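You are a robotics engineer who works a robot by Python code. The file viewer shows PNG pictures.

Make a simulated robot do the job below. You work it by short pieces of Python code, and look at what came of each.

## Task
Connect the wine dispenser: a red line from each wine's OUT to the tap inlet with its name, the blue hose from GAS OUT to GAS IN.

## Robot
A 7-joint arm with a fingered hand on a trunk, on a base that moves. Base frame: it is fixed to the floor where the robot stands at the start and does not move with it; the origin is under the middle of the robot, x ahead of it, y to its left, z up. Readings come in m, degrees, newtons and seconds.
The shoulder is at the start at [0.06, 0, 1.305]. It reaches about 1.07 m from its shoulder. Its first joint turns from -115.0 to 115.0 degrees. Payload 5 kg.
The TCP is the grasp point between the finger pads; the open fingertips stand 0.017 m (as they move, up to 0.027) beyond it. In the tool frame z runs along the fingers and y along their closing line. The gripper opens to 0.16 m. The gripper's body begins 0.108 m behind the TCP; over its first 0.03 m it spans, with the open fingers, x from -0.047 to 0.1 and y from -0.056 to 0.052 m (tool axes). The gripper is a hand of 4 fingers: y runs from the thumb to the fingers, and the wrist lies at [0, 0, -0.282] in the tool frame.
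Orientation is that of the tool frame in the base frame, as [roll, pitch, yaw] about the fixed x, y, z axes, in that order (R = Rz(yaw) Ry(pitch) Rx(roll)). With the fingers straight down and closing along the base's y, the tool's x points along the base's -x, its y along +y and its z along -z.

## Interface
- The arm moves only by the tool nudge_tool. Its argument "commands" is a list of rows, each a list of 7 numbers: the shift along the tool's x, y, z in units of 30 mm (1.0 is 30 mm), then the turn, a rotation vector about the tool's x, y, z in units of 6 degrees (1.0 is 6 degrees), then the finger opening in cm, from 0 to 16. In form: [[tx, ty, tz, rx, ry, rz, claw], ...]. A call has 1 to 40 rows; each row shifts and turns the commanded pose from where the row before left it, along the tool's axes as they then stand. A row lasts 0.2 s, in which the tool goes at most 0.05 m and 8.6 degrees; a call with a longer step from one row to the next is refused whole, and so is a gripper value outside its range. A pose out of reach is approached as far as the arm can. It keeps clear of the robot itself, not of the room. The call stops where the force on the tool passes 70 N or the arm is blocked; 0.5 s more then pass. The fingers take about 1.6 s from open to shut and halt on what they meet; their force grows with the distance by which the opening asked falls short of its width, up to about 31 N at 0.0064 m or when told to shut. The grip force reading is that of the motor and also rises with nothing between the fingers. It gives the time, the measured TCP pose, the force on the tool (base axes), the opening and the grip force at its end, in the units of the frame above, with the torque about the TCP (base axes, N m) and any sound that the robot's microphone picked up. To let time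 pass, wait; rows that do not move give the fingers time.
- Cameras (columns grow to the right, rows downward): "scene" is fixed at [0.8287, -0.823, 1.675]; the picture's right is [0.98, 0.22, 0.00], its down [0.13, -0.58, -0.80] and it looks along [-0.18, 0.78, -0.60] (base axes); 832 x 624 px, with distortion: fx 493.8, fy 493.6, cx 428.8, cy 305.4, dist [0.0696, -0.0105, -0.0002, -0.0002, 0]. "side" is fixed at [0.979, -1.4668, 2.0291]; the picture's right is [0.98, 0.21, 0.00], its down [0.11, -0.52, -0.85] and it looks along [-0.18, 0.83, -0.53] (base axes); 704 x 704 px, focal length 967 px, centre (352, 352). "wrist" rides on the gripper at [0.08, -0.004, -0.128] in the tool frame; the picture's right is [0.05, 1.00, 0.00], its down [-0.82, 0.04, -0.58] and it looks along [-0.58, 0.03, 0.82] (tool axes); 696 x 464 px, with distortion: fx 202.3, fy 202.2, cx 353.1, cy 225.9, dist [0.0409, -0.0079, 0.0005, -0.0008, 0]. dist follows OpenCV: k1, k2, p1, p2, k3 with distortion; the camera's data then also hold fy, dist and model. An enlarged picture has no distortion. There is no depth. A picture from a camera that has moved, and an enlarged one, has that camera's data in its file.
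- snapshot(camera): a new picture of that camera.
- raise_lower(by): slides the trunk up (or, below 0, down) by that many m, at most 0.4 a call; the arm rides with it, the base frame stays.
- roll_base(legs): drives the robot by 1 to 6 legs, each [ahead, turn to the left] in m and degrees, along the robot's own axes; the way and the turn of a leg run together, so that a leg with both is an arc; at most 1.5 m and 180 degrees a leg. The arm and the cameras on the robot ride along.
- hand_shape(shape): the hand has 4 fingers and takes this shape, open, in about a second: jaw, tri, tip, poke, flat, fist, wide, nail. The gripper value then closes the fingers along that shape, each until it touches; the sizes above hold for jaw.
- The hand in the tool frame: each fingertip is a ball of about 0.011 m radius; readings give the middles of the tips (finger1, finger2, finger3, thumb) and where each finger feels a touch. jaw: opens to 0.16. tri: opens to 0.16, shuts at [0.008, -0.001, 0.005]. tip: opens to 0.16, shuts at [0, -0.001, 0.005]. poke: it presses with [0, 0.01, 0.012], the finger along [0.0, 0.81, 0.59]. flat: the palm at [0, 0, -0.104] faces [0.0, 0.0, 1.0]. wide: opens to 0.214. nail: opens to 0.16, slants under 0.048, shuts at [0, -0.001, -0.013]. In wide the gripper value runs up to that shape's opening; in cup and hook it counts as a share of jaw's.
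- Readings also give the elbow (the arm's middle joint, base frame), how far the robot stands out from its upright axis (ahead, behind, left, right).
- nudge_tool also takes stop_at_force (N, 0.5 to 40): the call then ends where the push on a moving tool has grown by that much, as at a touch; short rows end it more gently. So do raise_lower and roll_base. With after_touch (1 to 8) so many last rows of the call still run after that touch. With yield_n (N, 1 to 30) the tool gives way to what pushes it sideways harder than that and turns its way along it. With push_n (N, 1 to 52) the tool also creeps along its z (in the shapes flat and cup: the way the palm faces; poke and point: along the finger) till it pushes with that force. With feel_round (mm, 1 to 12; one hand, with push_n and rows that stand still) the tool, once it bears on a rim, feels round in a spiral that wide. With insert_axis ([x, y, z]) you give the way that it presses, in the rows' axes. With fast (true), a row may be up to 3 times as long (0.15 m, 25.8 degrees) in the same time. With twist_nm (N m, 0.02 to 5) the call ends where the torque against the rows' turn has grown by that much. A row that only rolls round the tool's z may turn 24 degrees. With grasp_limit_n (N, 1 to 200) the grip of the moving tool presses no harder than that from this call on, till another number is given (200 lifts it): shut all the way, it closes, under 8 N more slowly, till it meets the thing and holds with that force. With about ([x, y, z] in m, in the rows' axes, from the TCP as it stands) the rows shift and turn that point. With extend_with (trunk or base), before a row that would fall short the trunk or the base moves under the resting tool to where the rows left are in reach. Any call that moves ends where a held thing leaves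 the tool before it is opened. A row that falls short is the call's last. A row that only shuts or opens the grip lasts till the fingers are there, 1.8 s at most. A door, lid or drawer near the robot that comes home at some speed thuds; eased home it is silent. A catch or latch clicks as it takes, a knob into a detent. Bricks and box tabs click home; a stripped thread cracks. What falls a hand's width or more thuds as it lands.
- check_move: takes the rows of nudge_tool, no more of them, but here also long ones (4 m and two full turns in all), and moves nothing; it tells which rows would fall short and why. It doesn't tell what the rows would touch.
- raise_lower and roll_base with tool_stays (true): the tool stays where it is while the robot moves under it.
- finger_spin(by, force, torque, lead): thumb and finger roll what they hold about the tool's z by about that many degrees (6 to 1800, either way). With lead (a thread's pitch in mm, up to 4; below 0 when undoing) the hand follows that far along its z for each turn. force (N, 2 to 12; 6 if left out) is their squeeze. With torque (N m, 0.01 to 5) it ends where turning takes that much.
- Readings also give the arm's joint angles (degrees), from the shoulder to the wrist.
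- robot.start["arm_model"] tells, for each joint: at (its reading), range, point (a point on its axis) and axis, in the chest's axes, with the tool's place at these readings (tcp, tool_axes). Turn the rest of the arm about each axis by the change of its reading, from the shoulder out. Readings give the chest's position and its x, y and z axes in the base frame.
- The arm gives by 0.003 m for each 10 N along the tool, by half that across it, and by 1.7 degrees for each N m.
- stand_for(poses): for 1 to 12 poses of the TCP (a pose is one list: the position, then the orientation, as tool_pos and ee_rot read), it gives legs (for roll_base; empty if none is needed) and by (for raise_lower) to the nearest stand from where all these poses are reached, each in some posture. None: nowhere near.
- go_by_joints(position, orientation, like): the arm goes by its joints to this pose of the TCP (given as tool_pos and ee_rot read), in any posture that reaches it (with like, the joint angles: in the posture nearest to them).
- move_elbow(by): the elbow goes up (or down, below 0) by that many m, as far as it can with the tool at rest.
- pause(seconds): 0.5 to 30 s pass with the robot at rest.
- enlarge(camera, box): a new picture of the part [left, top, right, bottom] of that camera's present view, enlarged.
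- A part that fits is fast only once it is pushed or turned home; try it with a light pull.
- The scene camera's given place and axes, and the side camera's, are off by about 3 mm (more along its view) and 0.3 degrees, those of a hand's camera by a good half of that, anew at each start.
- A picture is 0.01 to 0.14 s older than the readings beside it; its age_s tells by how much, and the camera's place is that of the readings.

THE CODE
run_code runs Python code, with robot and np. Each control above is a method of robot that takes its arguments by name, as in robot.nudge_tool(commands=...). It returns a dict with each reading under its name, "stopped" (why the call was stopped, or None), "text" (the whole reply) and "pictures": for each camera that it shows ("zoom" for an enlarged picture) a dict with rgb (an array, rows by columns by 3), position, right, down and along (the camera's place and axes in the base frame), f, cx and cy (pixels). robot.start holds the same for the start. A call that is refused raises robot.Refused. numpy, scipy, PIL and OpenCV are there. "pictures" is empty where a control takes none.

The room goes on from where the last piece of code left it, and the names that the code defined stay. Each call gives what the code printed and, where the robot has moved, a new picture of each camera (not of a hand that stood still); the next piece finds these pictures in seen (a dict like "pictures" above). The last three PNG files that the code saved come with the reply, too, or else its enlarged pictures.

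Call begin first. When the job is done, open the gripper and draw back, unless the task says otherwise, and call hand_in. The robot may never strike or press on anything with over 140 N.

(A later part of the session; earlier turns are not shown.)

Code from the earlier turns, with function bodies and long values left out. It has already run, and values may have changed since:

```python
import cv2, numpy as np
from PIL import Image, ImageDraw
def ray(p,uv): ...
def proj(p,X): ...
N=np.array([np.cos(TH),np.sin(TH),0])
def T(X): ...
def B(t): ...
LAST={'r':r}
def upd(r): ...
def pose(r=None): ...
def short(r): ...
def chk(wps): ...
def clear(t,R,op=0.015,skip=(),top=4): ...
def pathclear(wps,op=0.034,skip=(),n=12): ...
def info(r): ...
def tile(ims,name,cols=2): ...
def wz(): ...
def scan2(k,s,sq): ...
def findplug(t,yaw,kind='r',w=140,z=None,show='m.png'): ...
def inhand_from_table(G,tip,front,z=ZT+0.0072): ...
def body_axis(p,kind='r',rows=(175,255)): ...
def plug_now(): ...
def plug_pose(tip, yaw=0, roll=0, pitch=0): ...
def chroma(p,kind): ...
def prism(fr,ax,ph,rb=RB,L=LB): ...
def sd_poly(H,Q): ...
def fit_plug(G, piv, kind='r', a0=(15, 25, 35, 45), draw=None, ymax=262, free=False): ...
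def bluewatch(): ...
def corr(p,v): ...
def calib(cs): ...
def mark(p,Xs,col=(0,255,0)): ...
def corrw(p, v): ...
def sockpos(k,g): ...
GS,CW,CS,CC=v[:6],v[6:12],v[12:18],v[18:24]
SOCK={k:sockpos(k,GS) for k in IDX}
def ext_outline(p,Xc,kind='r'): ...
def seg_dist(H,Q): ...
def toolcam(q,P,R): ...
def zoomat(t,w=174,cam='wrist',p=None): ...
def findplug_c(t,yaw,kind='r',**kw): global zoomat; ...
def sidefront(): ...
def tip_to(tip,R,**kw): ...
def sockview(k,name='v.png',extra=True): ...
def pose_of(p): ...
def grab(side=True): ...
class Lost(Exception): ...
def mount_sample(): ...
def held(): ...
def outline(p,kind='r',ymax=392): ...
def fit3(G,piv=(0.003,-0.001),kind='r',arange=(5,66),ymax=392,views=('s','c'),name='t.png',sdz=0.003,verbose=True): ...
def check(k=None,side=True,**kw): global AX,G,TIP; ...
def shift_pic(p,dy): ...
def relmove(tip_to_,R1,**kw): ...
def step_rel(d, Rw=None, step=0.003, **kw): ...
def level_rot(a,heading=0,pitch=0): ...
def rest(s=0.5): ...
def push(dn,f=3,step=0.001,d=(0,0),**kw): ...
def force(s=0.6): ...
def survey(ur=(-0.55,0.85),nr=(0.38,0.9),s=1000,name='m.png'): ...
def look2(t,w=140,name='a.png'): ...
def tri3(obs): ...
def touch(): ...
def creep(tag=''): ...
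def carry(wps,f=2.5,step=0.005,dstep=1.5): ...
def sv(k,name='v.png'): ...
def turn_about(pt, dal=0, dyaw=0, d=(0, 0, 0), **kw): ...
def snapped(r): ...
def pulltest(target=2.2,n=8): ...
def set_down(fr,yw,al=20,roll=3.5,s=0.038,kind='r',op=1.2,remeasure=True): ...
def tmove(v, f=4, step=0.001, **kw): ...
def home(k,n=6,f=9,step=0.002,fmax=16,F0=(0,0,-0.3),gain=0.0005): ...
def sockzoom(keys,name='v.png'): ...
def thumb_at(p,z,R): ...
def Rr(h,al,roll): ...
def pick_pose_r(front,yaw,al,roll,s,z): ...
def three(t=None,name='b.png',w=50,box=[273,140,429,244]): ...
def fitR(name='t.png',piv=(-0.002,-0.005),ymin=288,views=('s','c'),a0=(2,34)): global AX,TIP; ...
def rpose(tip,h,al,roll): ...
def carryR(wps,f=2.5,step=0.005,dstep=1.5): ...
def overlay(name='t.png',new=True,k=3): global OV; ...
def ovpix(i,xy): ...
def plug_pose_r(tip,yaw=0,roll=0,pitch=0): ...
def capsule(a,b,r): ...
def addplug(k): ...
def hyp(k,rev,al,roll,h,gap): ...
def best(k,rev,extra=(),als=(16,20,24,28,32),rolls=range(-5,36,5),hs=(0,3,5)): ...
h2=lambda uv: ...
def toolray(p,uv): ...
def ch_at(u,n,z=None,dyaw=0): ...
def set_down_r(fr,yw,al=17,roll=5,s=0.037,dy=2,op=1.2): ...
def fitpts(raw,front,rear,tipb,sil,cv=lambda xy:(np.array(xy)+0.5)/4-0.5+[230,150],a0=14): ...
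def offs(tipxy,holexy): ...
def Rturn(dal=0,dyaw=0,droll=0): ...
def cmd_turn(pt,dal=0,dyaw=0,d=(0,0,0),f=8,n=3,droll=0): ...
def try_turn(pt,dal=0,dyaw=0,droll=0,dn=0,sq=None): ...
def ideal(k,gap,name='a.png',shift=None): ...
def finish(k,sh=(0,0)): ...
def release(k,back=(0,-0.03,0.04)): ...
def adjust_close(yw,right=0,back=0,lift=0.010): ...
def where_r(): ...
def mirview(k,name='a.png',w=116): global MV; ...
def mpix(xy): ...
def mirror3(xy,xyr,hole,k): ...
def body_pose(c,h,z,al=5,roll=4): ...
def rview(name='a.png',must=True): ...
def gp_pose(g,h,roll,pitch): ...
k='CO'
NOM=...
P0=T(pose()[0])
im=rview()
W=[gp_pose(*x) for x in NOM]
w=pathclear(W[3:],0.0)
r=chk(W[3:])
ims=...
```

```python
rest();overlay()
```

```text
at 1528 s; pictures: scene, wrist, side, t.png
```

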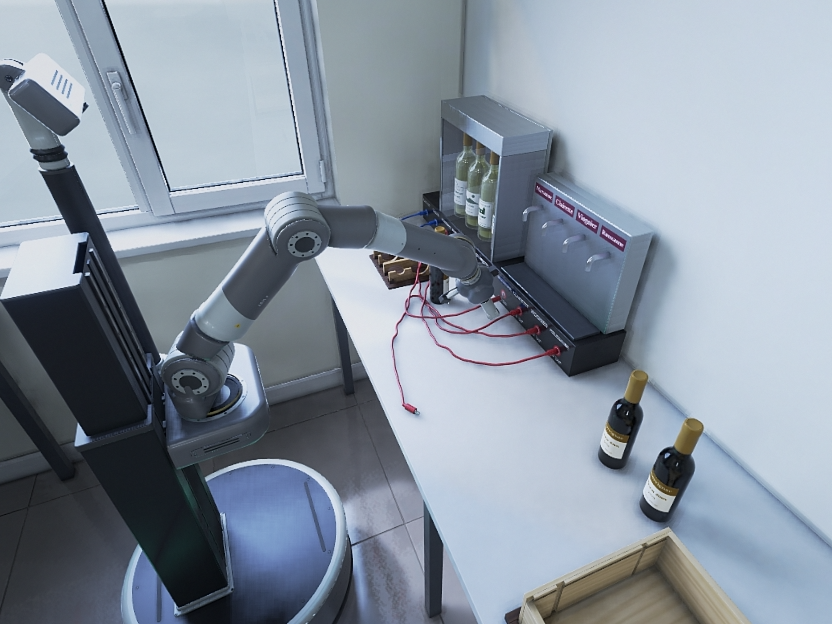

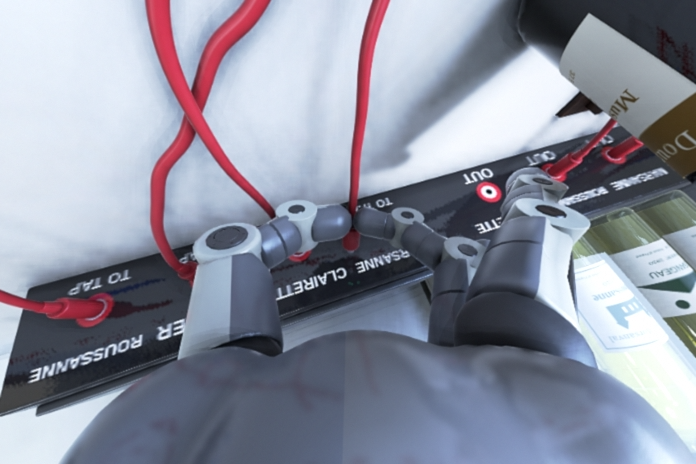

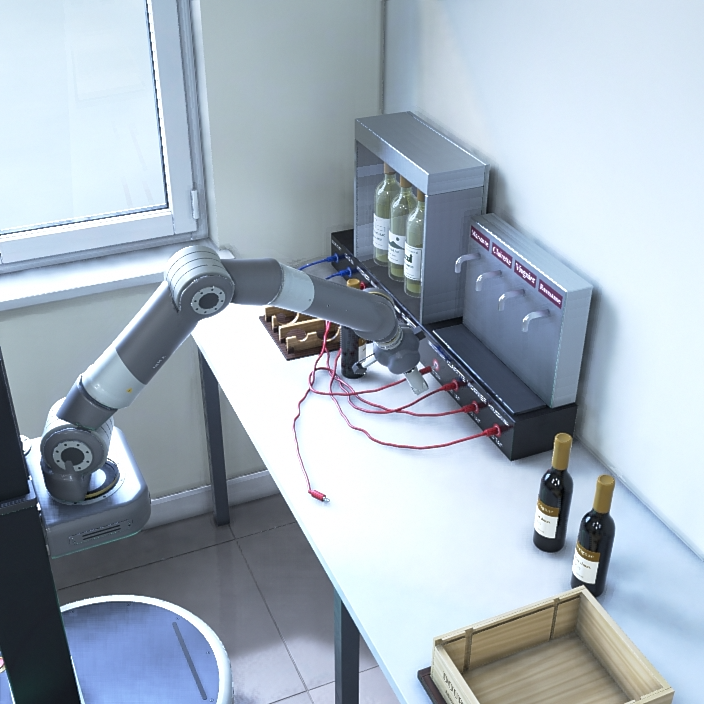

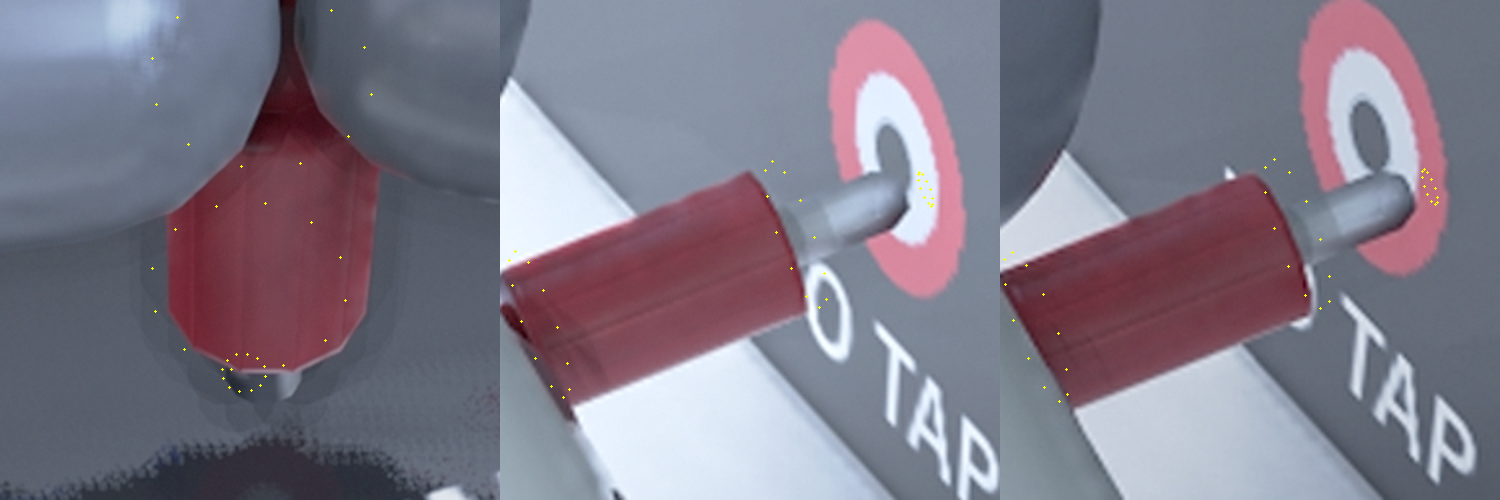

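```python
P,R=pose()
tp,res=tri3([ovpix(0,(264,385)),ovpix(1,(906,192)),ovpix(2,(1411,192))]);print(tp,res,R.T@(B(tp)-P))
fc,res=tri3([ovpix(0,(266,305)),ovpix(1,(777,243)),ovpix(2,(1280,244))]);print(fc,res,R.T@(B(fc)-P))
print(plug_now())
```

```text
[0.1824 0.8366 0.8634] [array([-8.2, -7. ]), array([ 0., -2.]), array([-0.3, -2.1])] [-0.0477 -0.0004  0.0126]
[0.1819 0.8233 0.8609] [array([-11.2,  -9.9]), array([ 0.1, -2.8]), array([-0.3, -2.5])] [-0.035  -0.0011  0.0078]
(array([0.1826, 0.8386, 0.8628]), array([0.0962, 0.9768, 0.1913]))
at 1528 s; pictures: none, as the robot has not moved
```

```python
a_=np.radians(17.5);AX=np.array([-np.cos(a_),-0.0,np.sin(a_)]);TIP=np.array([-0.0483,0.0,0.0128])
NOM2=[((0.137,0.801,0.846),-1,25,8),((0.105,0.802,0.842),3,34,4),((0.08,0.802,0.840),5,39,1),((0.055,0.802,0.840),7,44,0),((0.03,0.802,0.840),7,46,0),((0.008,0.802,0.839),6,47,0)]
W=[gp_pose(*x) for x in NOM2];w=pathclear(W,0.0);r=chk(W)
bot0=zoomat((0.04,0.696,0.93),200,'scene')
if min(w[:3])[0]>8 and 'every row' in r['text']:
    ims=carryR(W[:3],f=2.0,step=0.003,dstep=1.2)
    tile(ims,'b.png',4);short(LAST['r']);force();print(clear(T(pose()[0]),pose()[1],0.0));look2((0.06,0.75,0.90),200)
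```

```text
clear [(16.0, 'cabCT1', 'thumb'), (17.5, 'bottle', 'f1'), (15.8, 'table', 'thumb'), (12.5, 'table', 'thumb'), (11.1, 'table', 'thumb'), (9.5, 'table', 'thumb')]
every row is in reach
fingertips at the last pose, as now bent (base frame): [[0.583, 0.501, 0.916], [0.656, 0.458, 0.851], [0.635, 0.529, 0.927], [0.668, 0.444, 0.836]]
[0.134 0.802 0.842]   F [-0.5  0.1  0. ] gf 3.1 idle y 0.113 touch: [-, [-0.0032, 0.0023, -0.0038], -, [-0.0062, -0.0053, -0.0028]]
[0.105 0.802 0.841]   F [ 0.8 -0.3  0.6] gf 3.4 idle y 0.113 touch: [-, [-0.0034, 0.0031, -0.0041], -, [-0.0053, -0.0049, -0.0046]]
[0.079 0.804 0.837]   F [ 1.4 -0.8  0.2] gf 3.0 idle y 0.113 touch: [-, [-0.0044, 0.0033, -0.0044], -, [-0.005, -0.0049, -0.0042]]
t 1537.2 stop: None | T [0.0791 0.8035 0.8367] z [-0.6253  0.2609 -0.7355] x [-0.1028 -0.9618 -0.2538] | F [ 1.4 -0.8  0.2] open 0.0 gf 3.0 q [22.7, 51.4, 35.1, 69.9, 1.8, 56.3, -115.1]
    touch: [-, [-0.0044, 0.0033, -0.0044], -, [-0.005, -0.0049, -0.0042]]
   at [0.0793 0.8036 0.8368] mean F [-0.1  0.  -0.5] torque [ 0.02  0.05 -0.01] gf 3.0 ['touch: [-, [-0.0039, 0.0037, -0.0034], -, [-0.0045, -0.0044, -0.0044]]']
[(14.4, 'table', 'thumb'), (17.3, 'bottle', 'f1'), (25.4, 'cab', 'f3'), (31.8, 'panel', 'f3')]
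at 1538 s; pictures: scene, wrist, side, b.png, a.png
```

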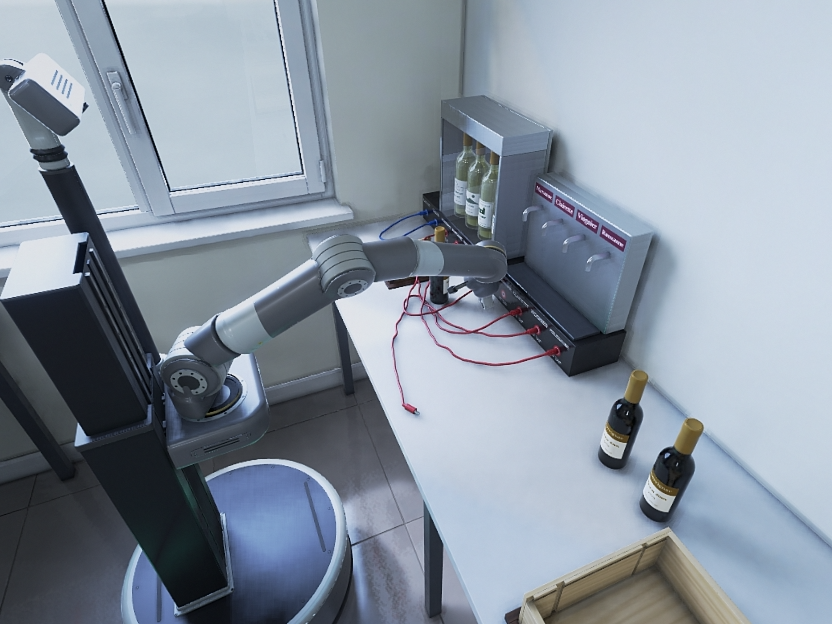

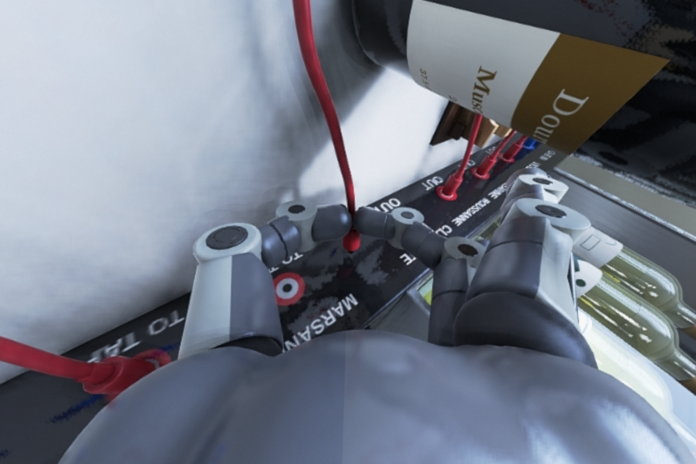

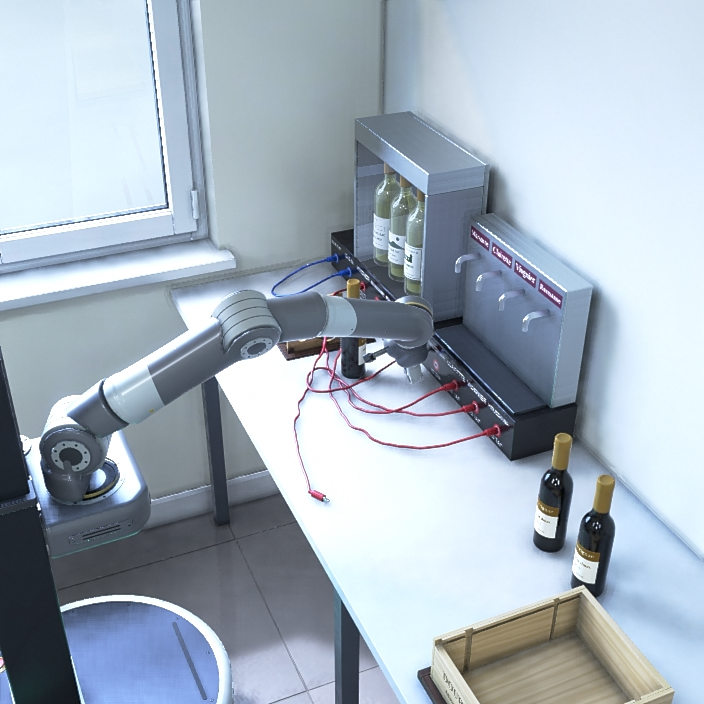

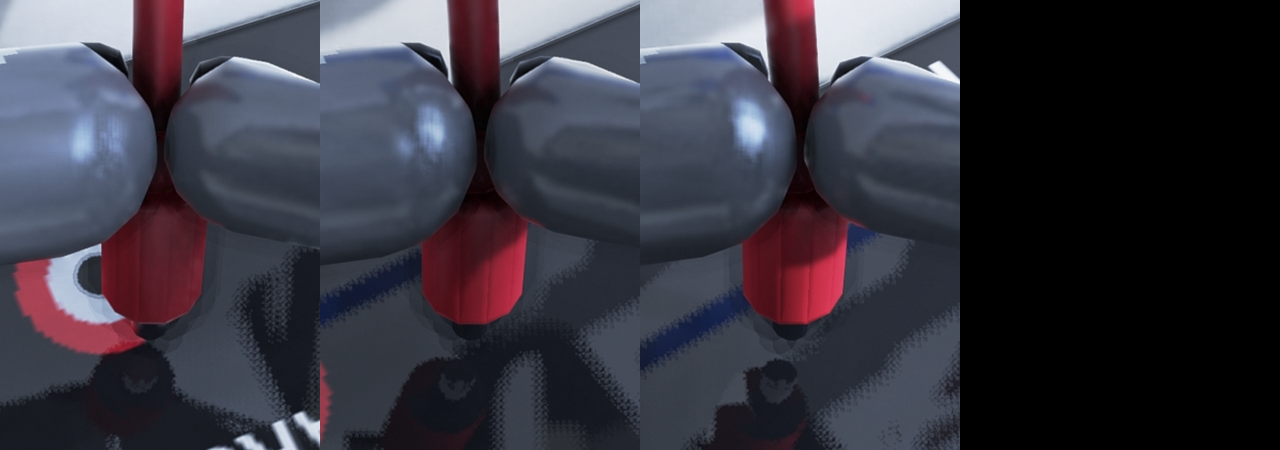

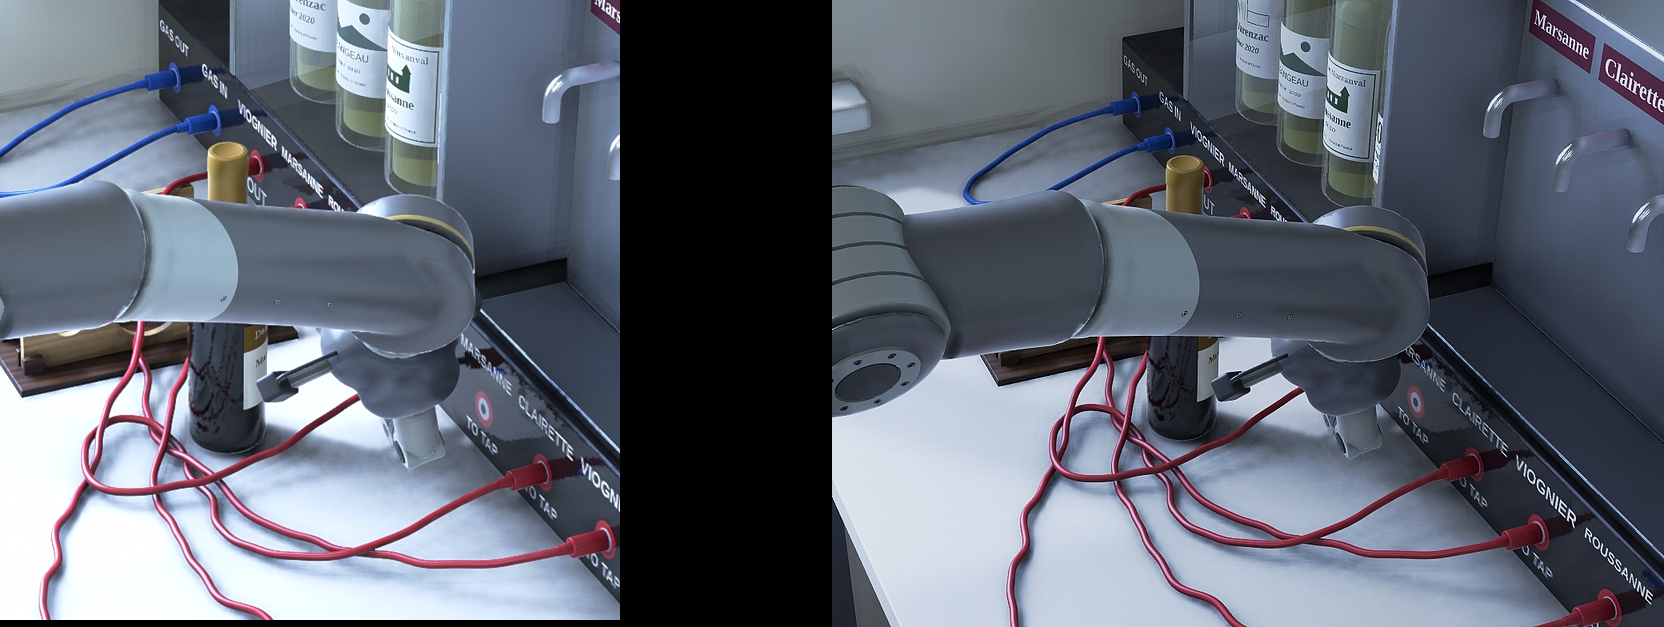

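```python
def botcheck(name='a.png'):
    p=corrw(robot.snapshot(camera='wrist')['pictures']['wrist'],CW)
    I=Image.fromarray((255*(p['rgb']/255.)**0.6).astype(np.uint8)).resize((1392,928),Image.BICUBIC);D=ImageDraw.Draw(I)
    th=np.linspace(0,2*np.pi,120)
    for z in np.arange(0.80,0.961,0.02):
        X=np.array([B(np.array([0.04+0.029*np.cos(t),0.696+0.029*np.sin(t),z])) for t in th])
        ok=((X-p['position'])@np.array(p['along']))/np.linalg.norm(X-p['position'],axis=1)>0.42
        for x in proj(p,X[ok])*2: D.ellipse([x[0]-1,x[1]-1,x[0]+1,x[1]+1],fill=(0,255,0))
    I.save(name)
botcheck()
```

```text
at 1538 s; pictures: a.png
```

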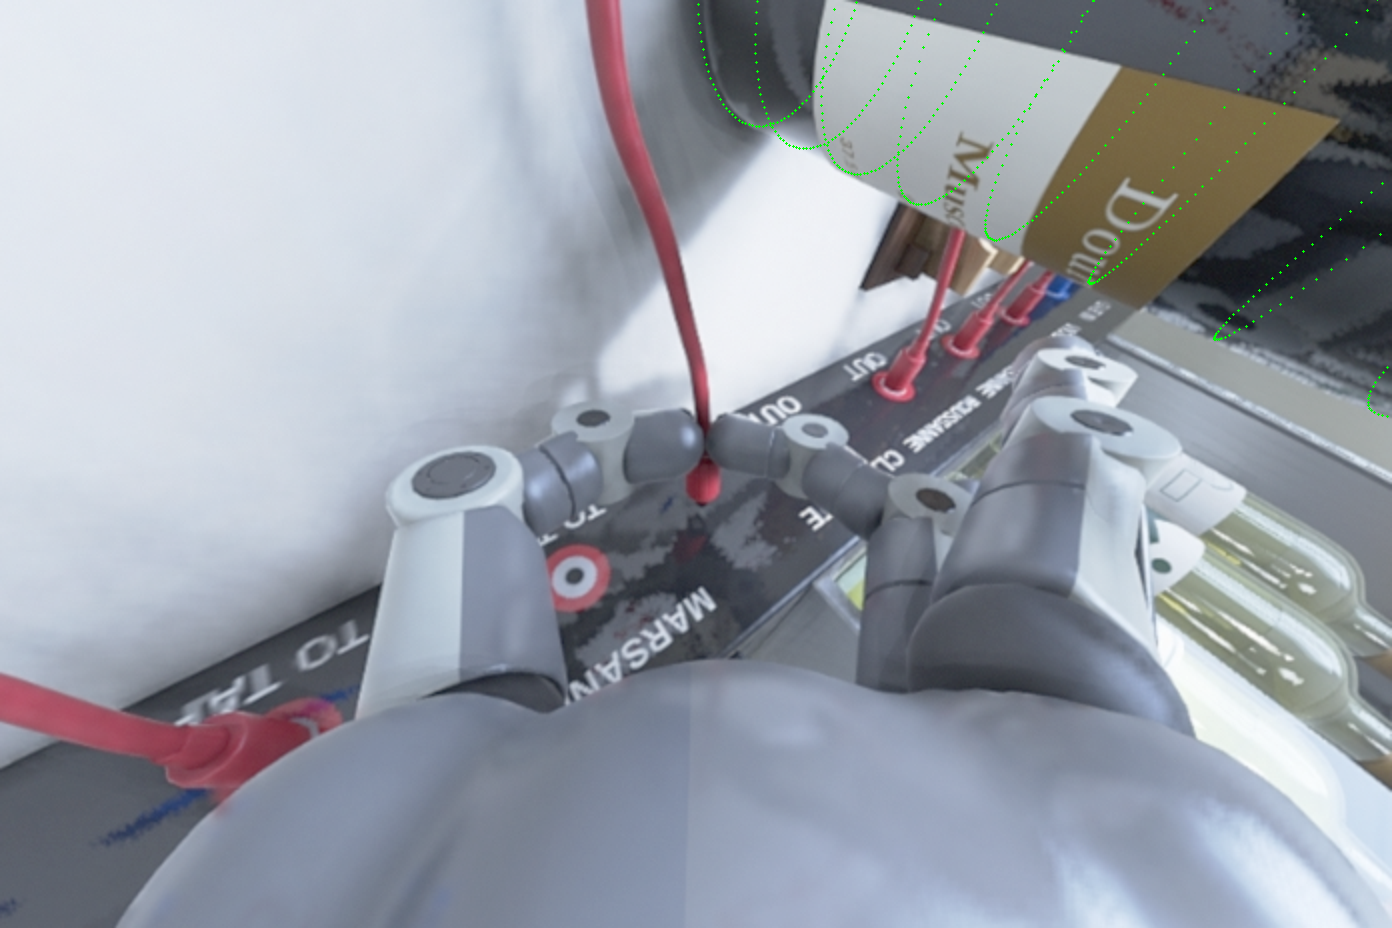

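```python
W=[gp_pose((0.055,0.802,0.841),7,44,0),gp_pose((0.034,0.802,0.841),7,46,0),gp_pose((0.018,0.802,0.840),6.5,47,0)]
w=pathclear(W,0.0)
ims=carryR(W,f=1.8,step=0.002,dstep=1.0)
tile(ims,'b.png',4);short(LAST['r']);force();print(clear(T(pose()[0]),pose()[1],0.0),plug_now()[0]-SOCK[k]);look2((0.06,0.73,0.89),110,'v.png');botcheck()
```

```text
clear [(13.5, 'table', 'thumb'), (12.1, 'table', 'thumb'), (10.5, 'table', 'thumb')]
[0.054 0.801 0.84 ]   F [-0.   0.5 -0.3] gf 2.9 idle y 0.113 touch: [-, [-0.0043, 0.003, -0.0035], -, [-0.0045, -0.0044, -0.004]]
[0.032 0.803 0.84 ]   F [ 0.5 -0.2  0.2] gf 2.8 idle y 0.113 touch: [-, [-0.0037, 0.0026, -0.0039], -, [-0.0049, -0.0053, -0.0045]]
[0.015 0.802 0.839]   F [-0.1 -0.7 -0.7] gf 2.2 idle y 0.113 touch: [-, [-0.004, 0.0024, -0.004], -, [-0.0057, -0.0045, -0.0046]]
t 1546.2 stop: None | T [0.0153 0.8021 0.8389] z [-0.7259  0.2221 -0.6509] x [-0.1125 -0.972  -0.2062] | F [-0.1 -0.7 -0.7] open 0.0 gf 2.2 q [20.2, 55.3, 37.5, 67.5, 7.2, 56.4, -115.8]
    touch: [-, [-0.004, 0.0024, -0.004], -, [-0.0057, -0.0045, -0.0046]]
   at [0.0151 0.8021 0.839 ] mean F [ 0.4  0.  -0.1] torque [ 0.01 -0.02  0.01] gf 3.2 ['touch: [-, [-0.0036, 0.0025, -0.0046], -, [-0.0056, -0.0041, -0.0045]]']
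[(10.8, 'bottle', 'f1'), (11.1, 'table', 'thumb'), (25.8, 'cab', 'f3'), (29.9, 'tower', 'box')] [ 0.0098 -0.0064  0.0034]
Traceback (most recent call last):
  File "code279", line 4, in <module>
    tile(ims,'b.png',4);short(LAST['r']);force();print(clear(T(pose()[0]),pose()[1],0.0),plug_now()[0]-SOCK[k]);look2((0.06,0.73,0.89),110,'v.png');botcheck()
                                                                                                                                                    ~~~~~~~~^^
  File "code278", line 8, in botcheck
    for x in proj(p,X[ok])*2: D.ellipse([x[0]-1,x[1]-1,x[0]+1,x[1]+1],fill=(0,255,0))
             ~~~~^^^^^^^^^
  File "code3", line 20, in proj
    uv=uv[:,0]
       ~~^^^^^
TypeError: 'NoneType' object is not subscriptable
at 1547 s; pictures: scene, wrist, side, b.png, v.png
```

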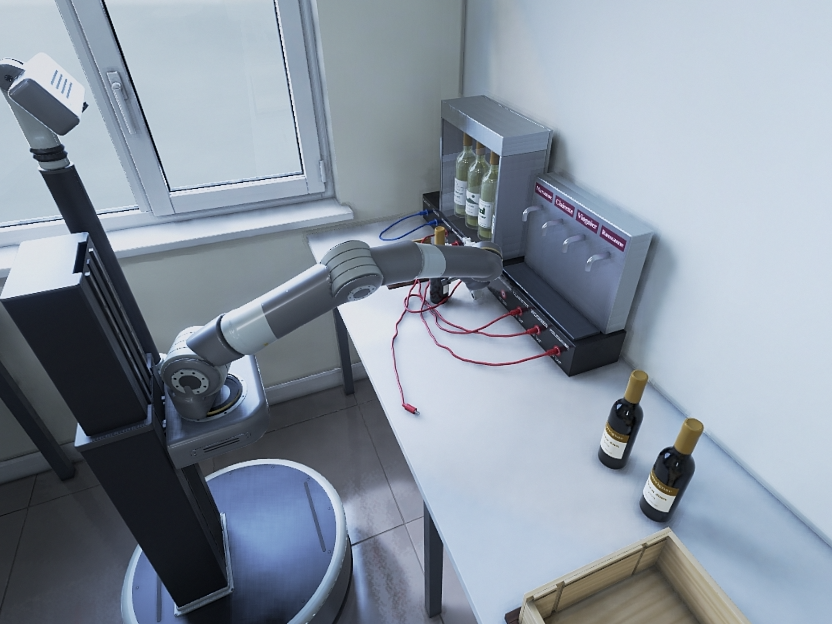

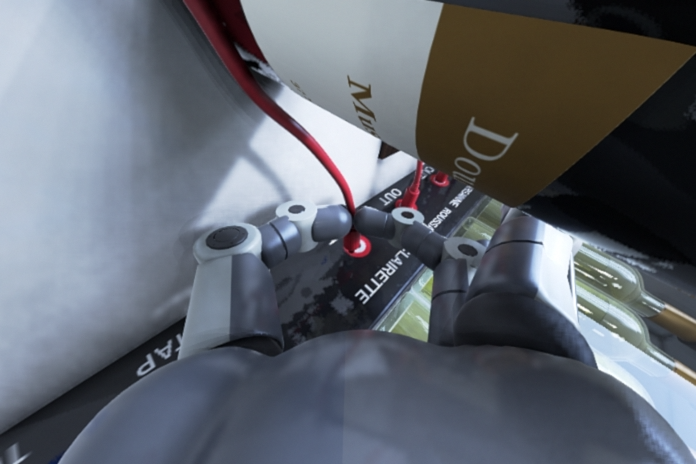

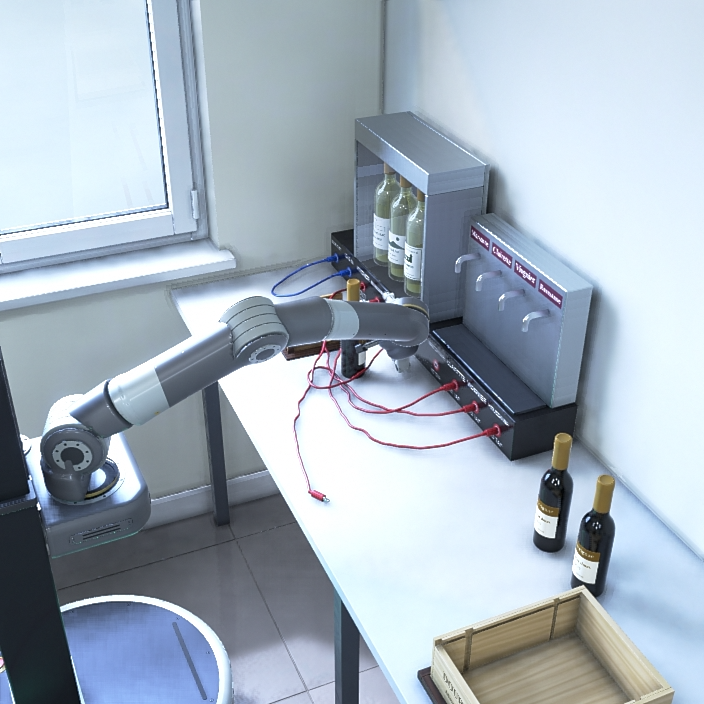

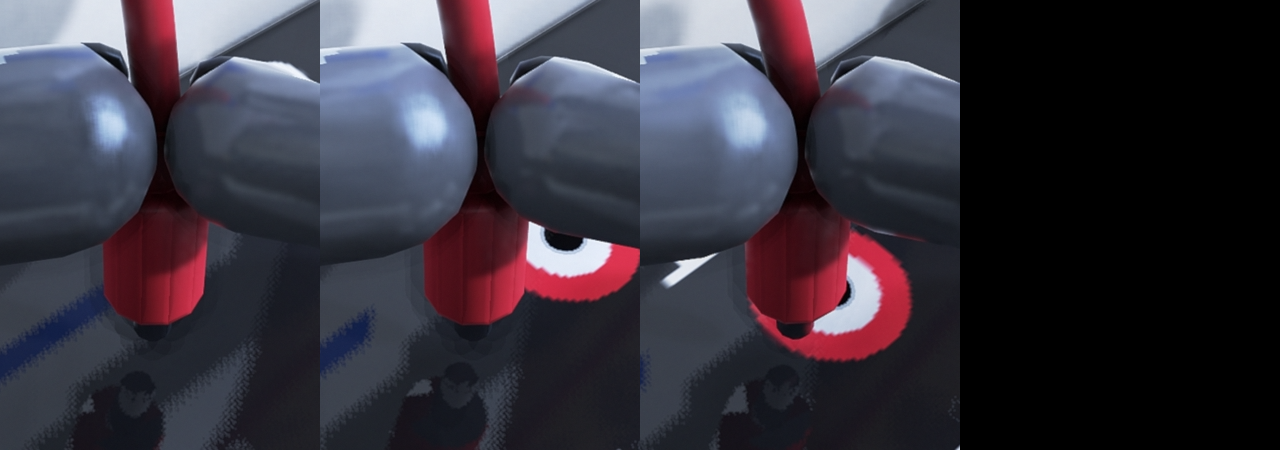

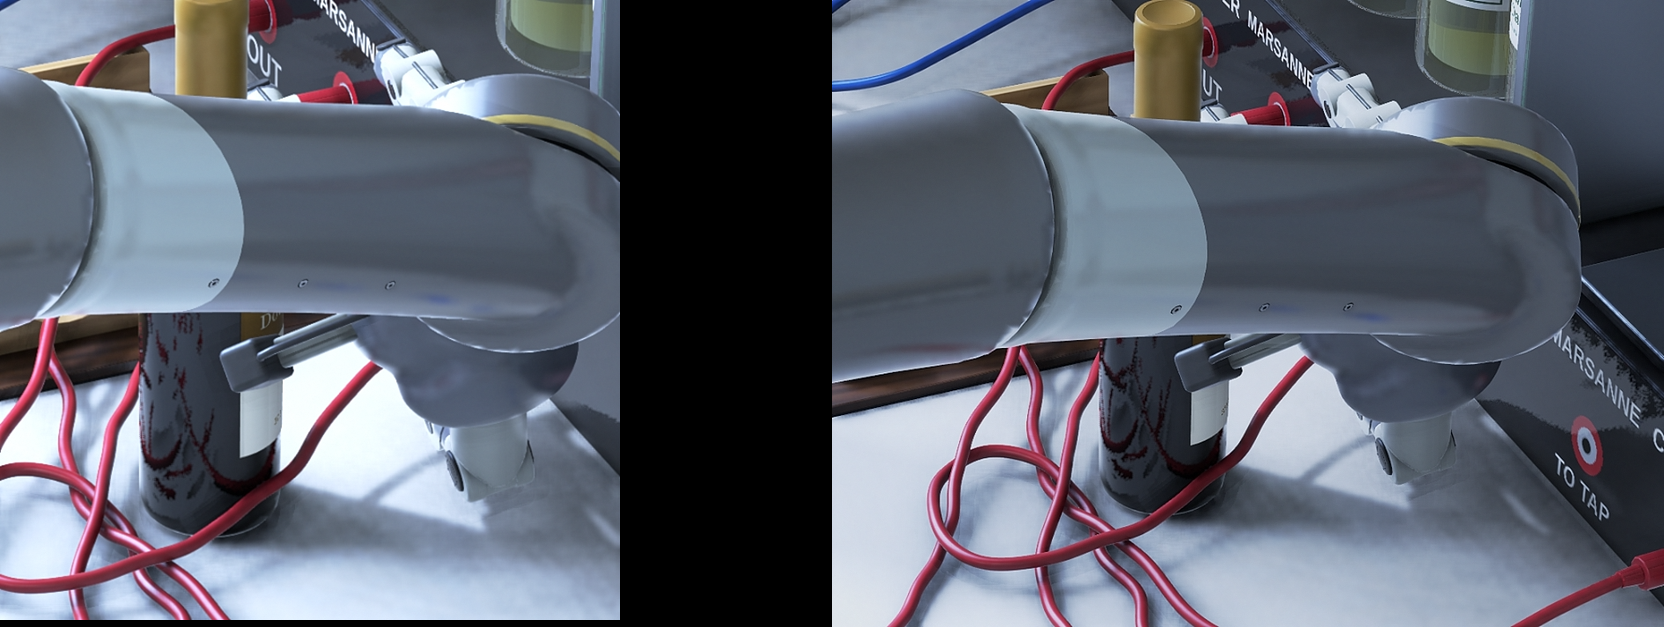

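```python
mirview(k); print(MV[1])
```

```text
(241, 36, 461, 416)
at 1547 s; pictures: a.png
```

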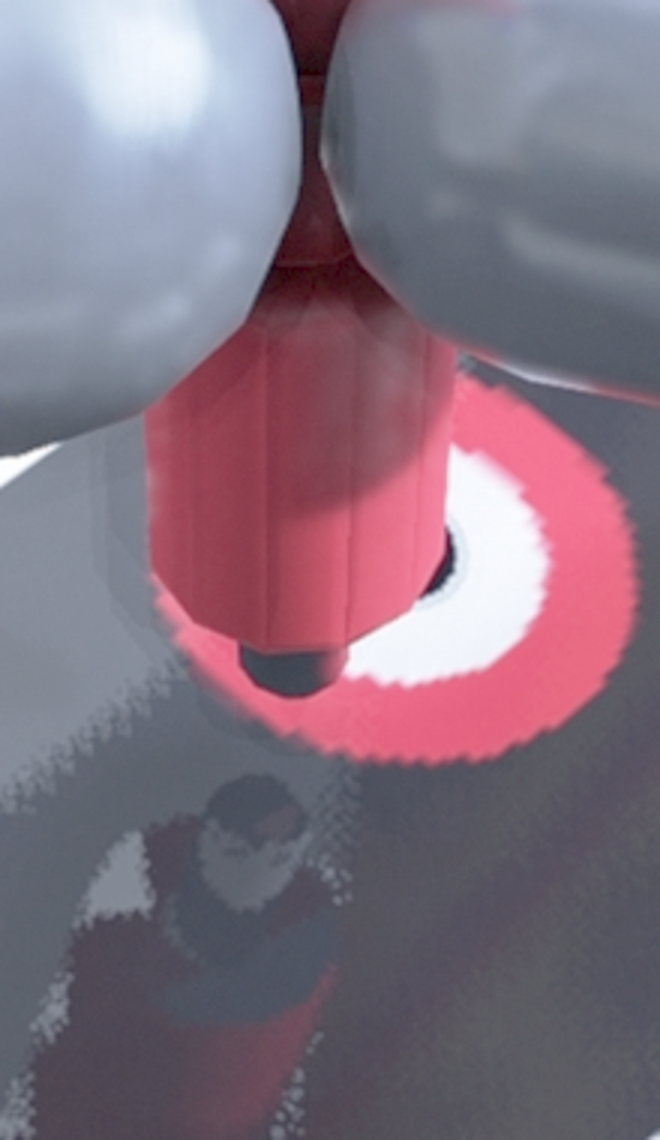

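```python
e=mirror3((293,670),(255,800),(393,556),k)
d=np.array([-e[0],0.0015,-e[2]]);P,R=pose();print(d,clear(T(P)+d,R,0.0))
if abs(e[0]-0.009)<0.004 and abs(e[2])<0.006 and clear(T(P)+d,R,0.0)[0][0]>3:
    tmove(d,1.8);force();print(plug_now()[0]-SOCK[k]);mirview(k)
```

```text
point minus hole mm [13.8 -6.4  3.9]
[-0.0138  0.0015 -0.0039] [(6.7, 'bottle', 'cam'), (7.2, 'table', 'thumb'), (24.3, 'cab', 'f3'), (26.6, 'tower', 'box')]
at 1547 s; pictures: none, as the robot has not moved
```

```python
tmove([-0.0125,0.001,-0.003],1.8);force();print(plug_now()[0]-SOCK[k],clear(T(pose()[0]),pose()[1],0.0));mirview(k)
```

```text
at [0.0038 0.8027 0.8355] mean F [ 0.8 -0.1 -0.2] torque [-0.    0.01  0.01] gf 2.8 ['touch: [-, [-0.0039, 0.003, -0.0033], -, [-0.0064, -0.0051, -0.0031]]']
[-0.0016 -0.0058 -0.0001] [(7.6, 'table', 'thumb'), (9.2, 'bottle', 'cam'), (25.2, 'cab', 'f3'), (27.6, 'tower', 'box')]
at 1550 s; pictures: scene, wrist, side, a.png
```

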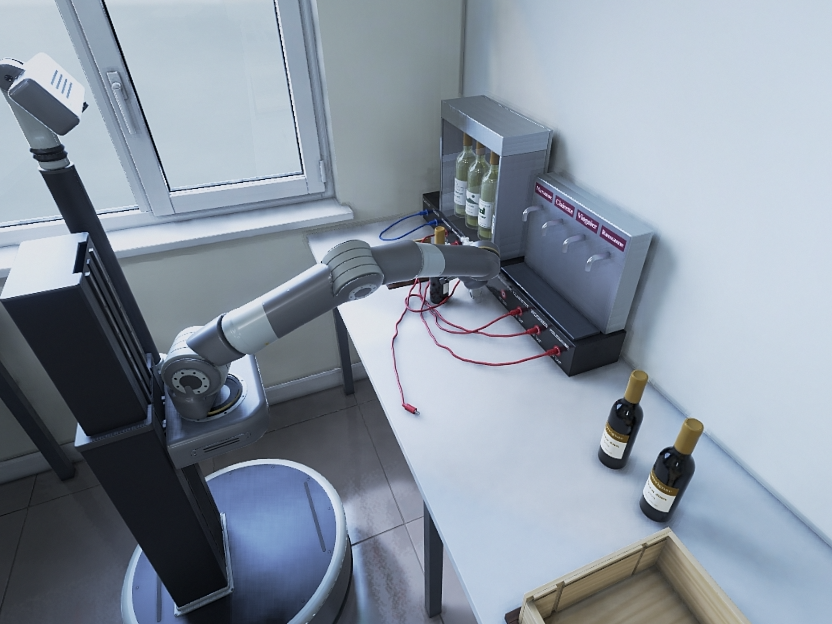

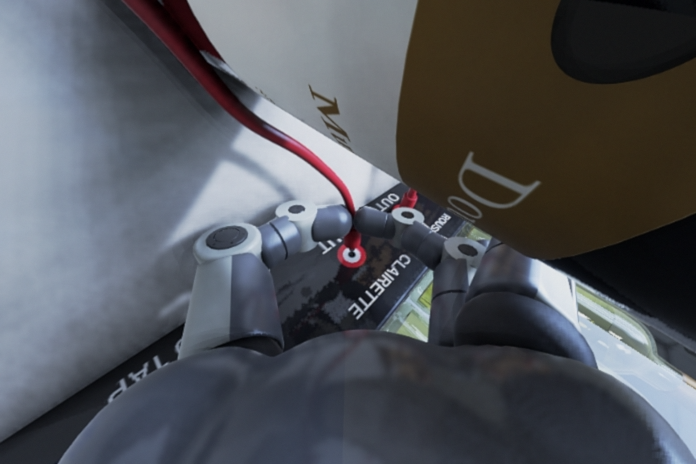

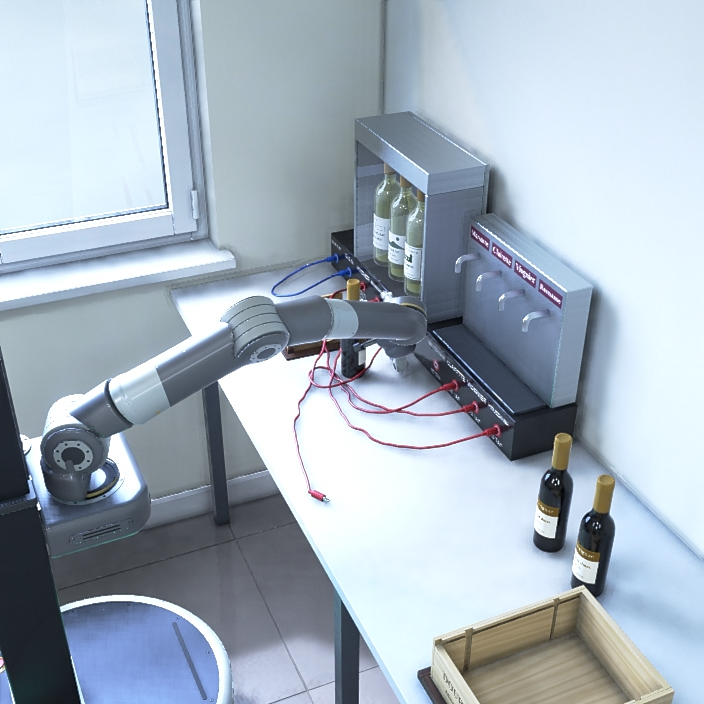

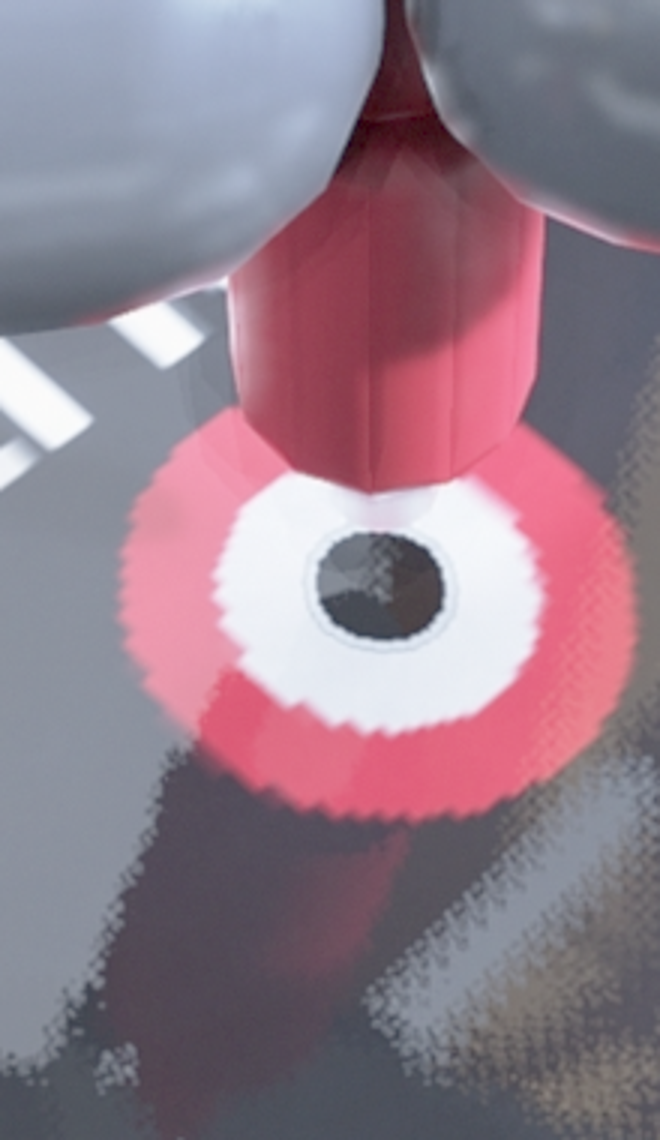

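```python
def gapoff(xy,hole,gap):
    p=MV[0];npl=SOCK[k][1]+0.0008;o,d=ray(p,mpix(hole));H=o+d*(npl-o@N)/(d@N)
    o,d=ray(p,mpix(xy));X=o+d*(npl-gap-o@N)/(d@N);return T(X-H)
for g in (0.005,0.0058,0.0066): print(g,gapoff((385,505),(381,586),g)*1e3)
e=gapoff((385,505),(381,586),0.0058)
tmove([-e[0],0.003,-e[2]],1.8);force();print(plug_now()[0]-SOCK[k],clear(T(pose()[0]),pose()[1],0.0));mirview(k)
```

```text
0.005 [-0.9497 -5.     -1.456 ]
0.0058 [-0.4738 -5.8    -1.1342]
0.0066 [ 0.0022 -6.6    -0.8124]
   at [0.004  0.8045 0.8368] mean F [ 0.4  0.  -0.2] torque [ 0.   -0.03  0.01] gf 2.9 ['touch: [-, [-0.004, 0.0032, -0.003], -, [-0.0056, -0.0044, -0.0029]]']
[-0.0014 -0.004   0.0012] [(8.9, 'table', 'thumb'), (9.1, 'bottle', 'cam'), (23.4, 'cab', 'f3'), (26.7, 'tower', 'box')]
at 1552 s; pictures: scene, wrist, side, a.png
```

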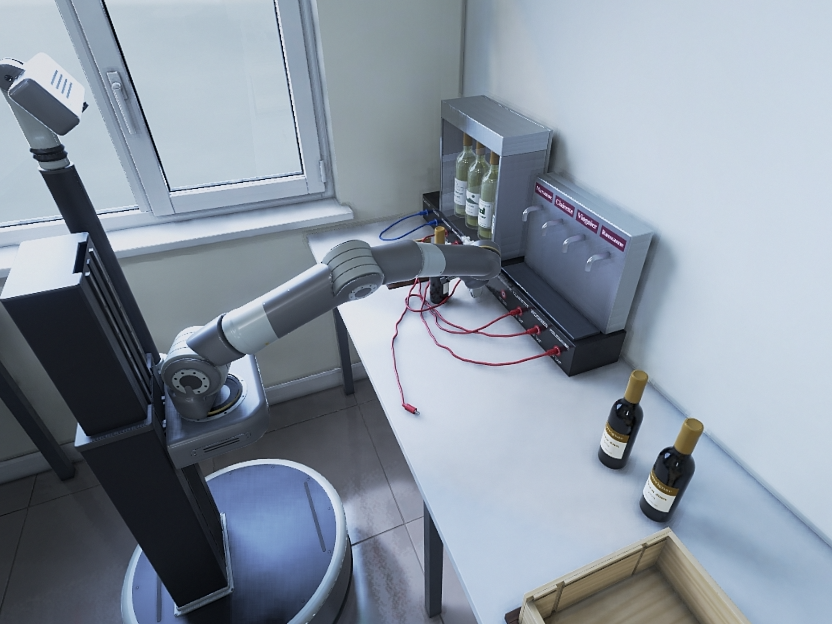

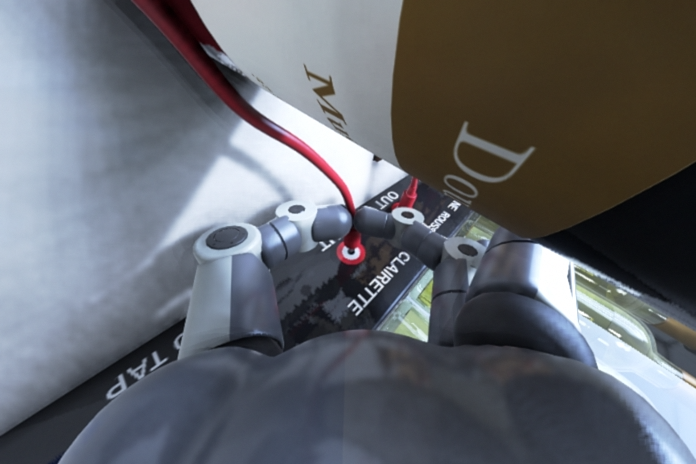

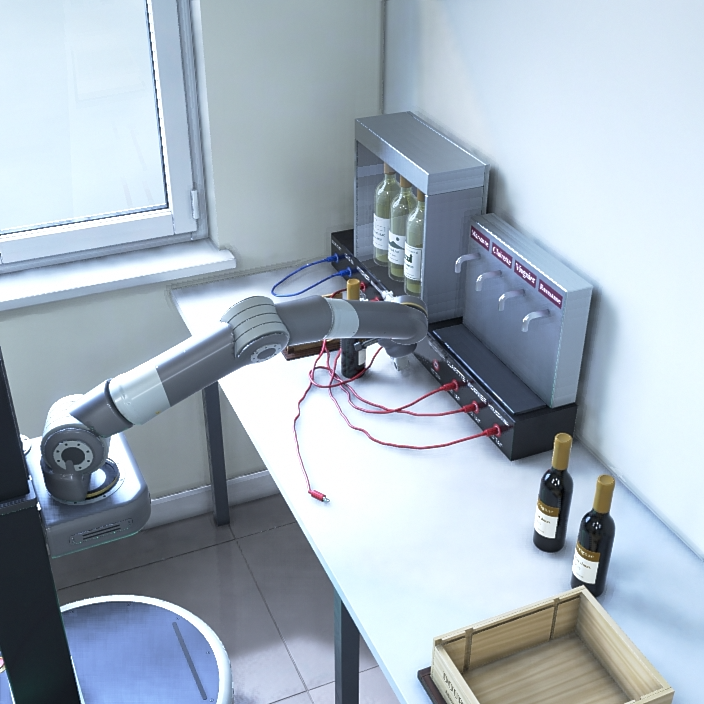

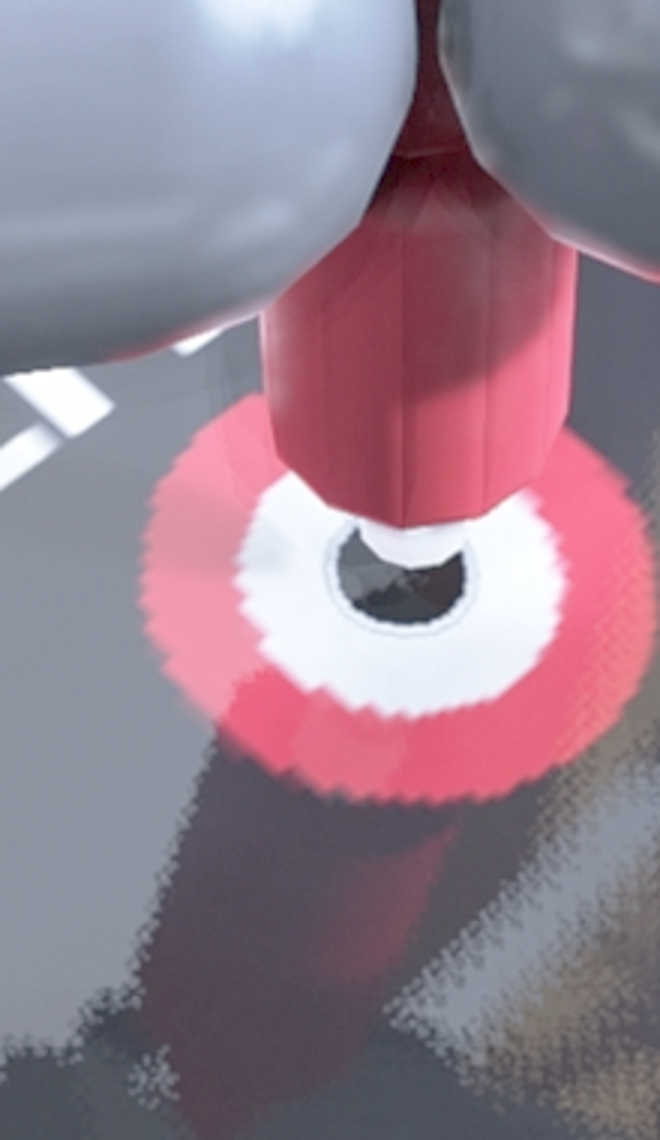

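```python
e=gapoff((414,541),(403,570),0.0035);print(e*1e3)
push(0.0075,2.5,step=0.0008,d=(-e[0]*0.7-0.0005,-e[2]*0.7));force();print(plug_now()[0]-SOCK[k],clear(T(pose()[0]),pose()[1],0.0));mirview(k,'b.png');ideal(k,0.0095)
```

```text
[ 0.2861 -3.5     0.5089]
t 1554.8 stop: None | T [0.0045 0.8115 0.8375] z [-0.7261  0.221  -0.6512] x [-0.1125 -0.9724 -0.2045] | F [ 0.5 -1.4 -0.2] open 0.0 gf 3.2 q [18.1, 56.8, 36.9, 64.4, 6.4, 57.1, -114.8]
    touch: [-, [-0.0034, 0.0024, -0.0033], -, [-0.0072, -0.0049, -0.0016]]
   at [0.0045 0.8115 0.8377] mean F [ 0.4 -1.7 -0.3] torque [ 0.03 -0.03  0.02] gf 2.6 ['touch: [-, [-0.0041, 0.0038, -0.0029], -, [-0.0072, -0.0054, -0.0024]]']
[-0.0008  0.003   0.0021] [(9.2, 'bottle', 'cam'), (9.8, 'table', 'thumb'), (16.4, 'cab', 'f3'), (21.6, 'tower', 'box')]
ring (np.float64(21.310774184488587), 18, -2, 0.014)
at 1555 s; pictures: scene, wrist, side, b.png, a.png
```

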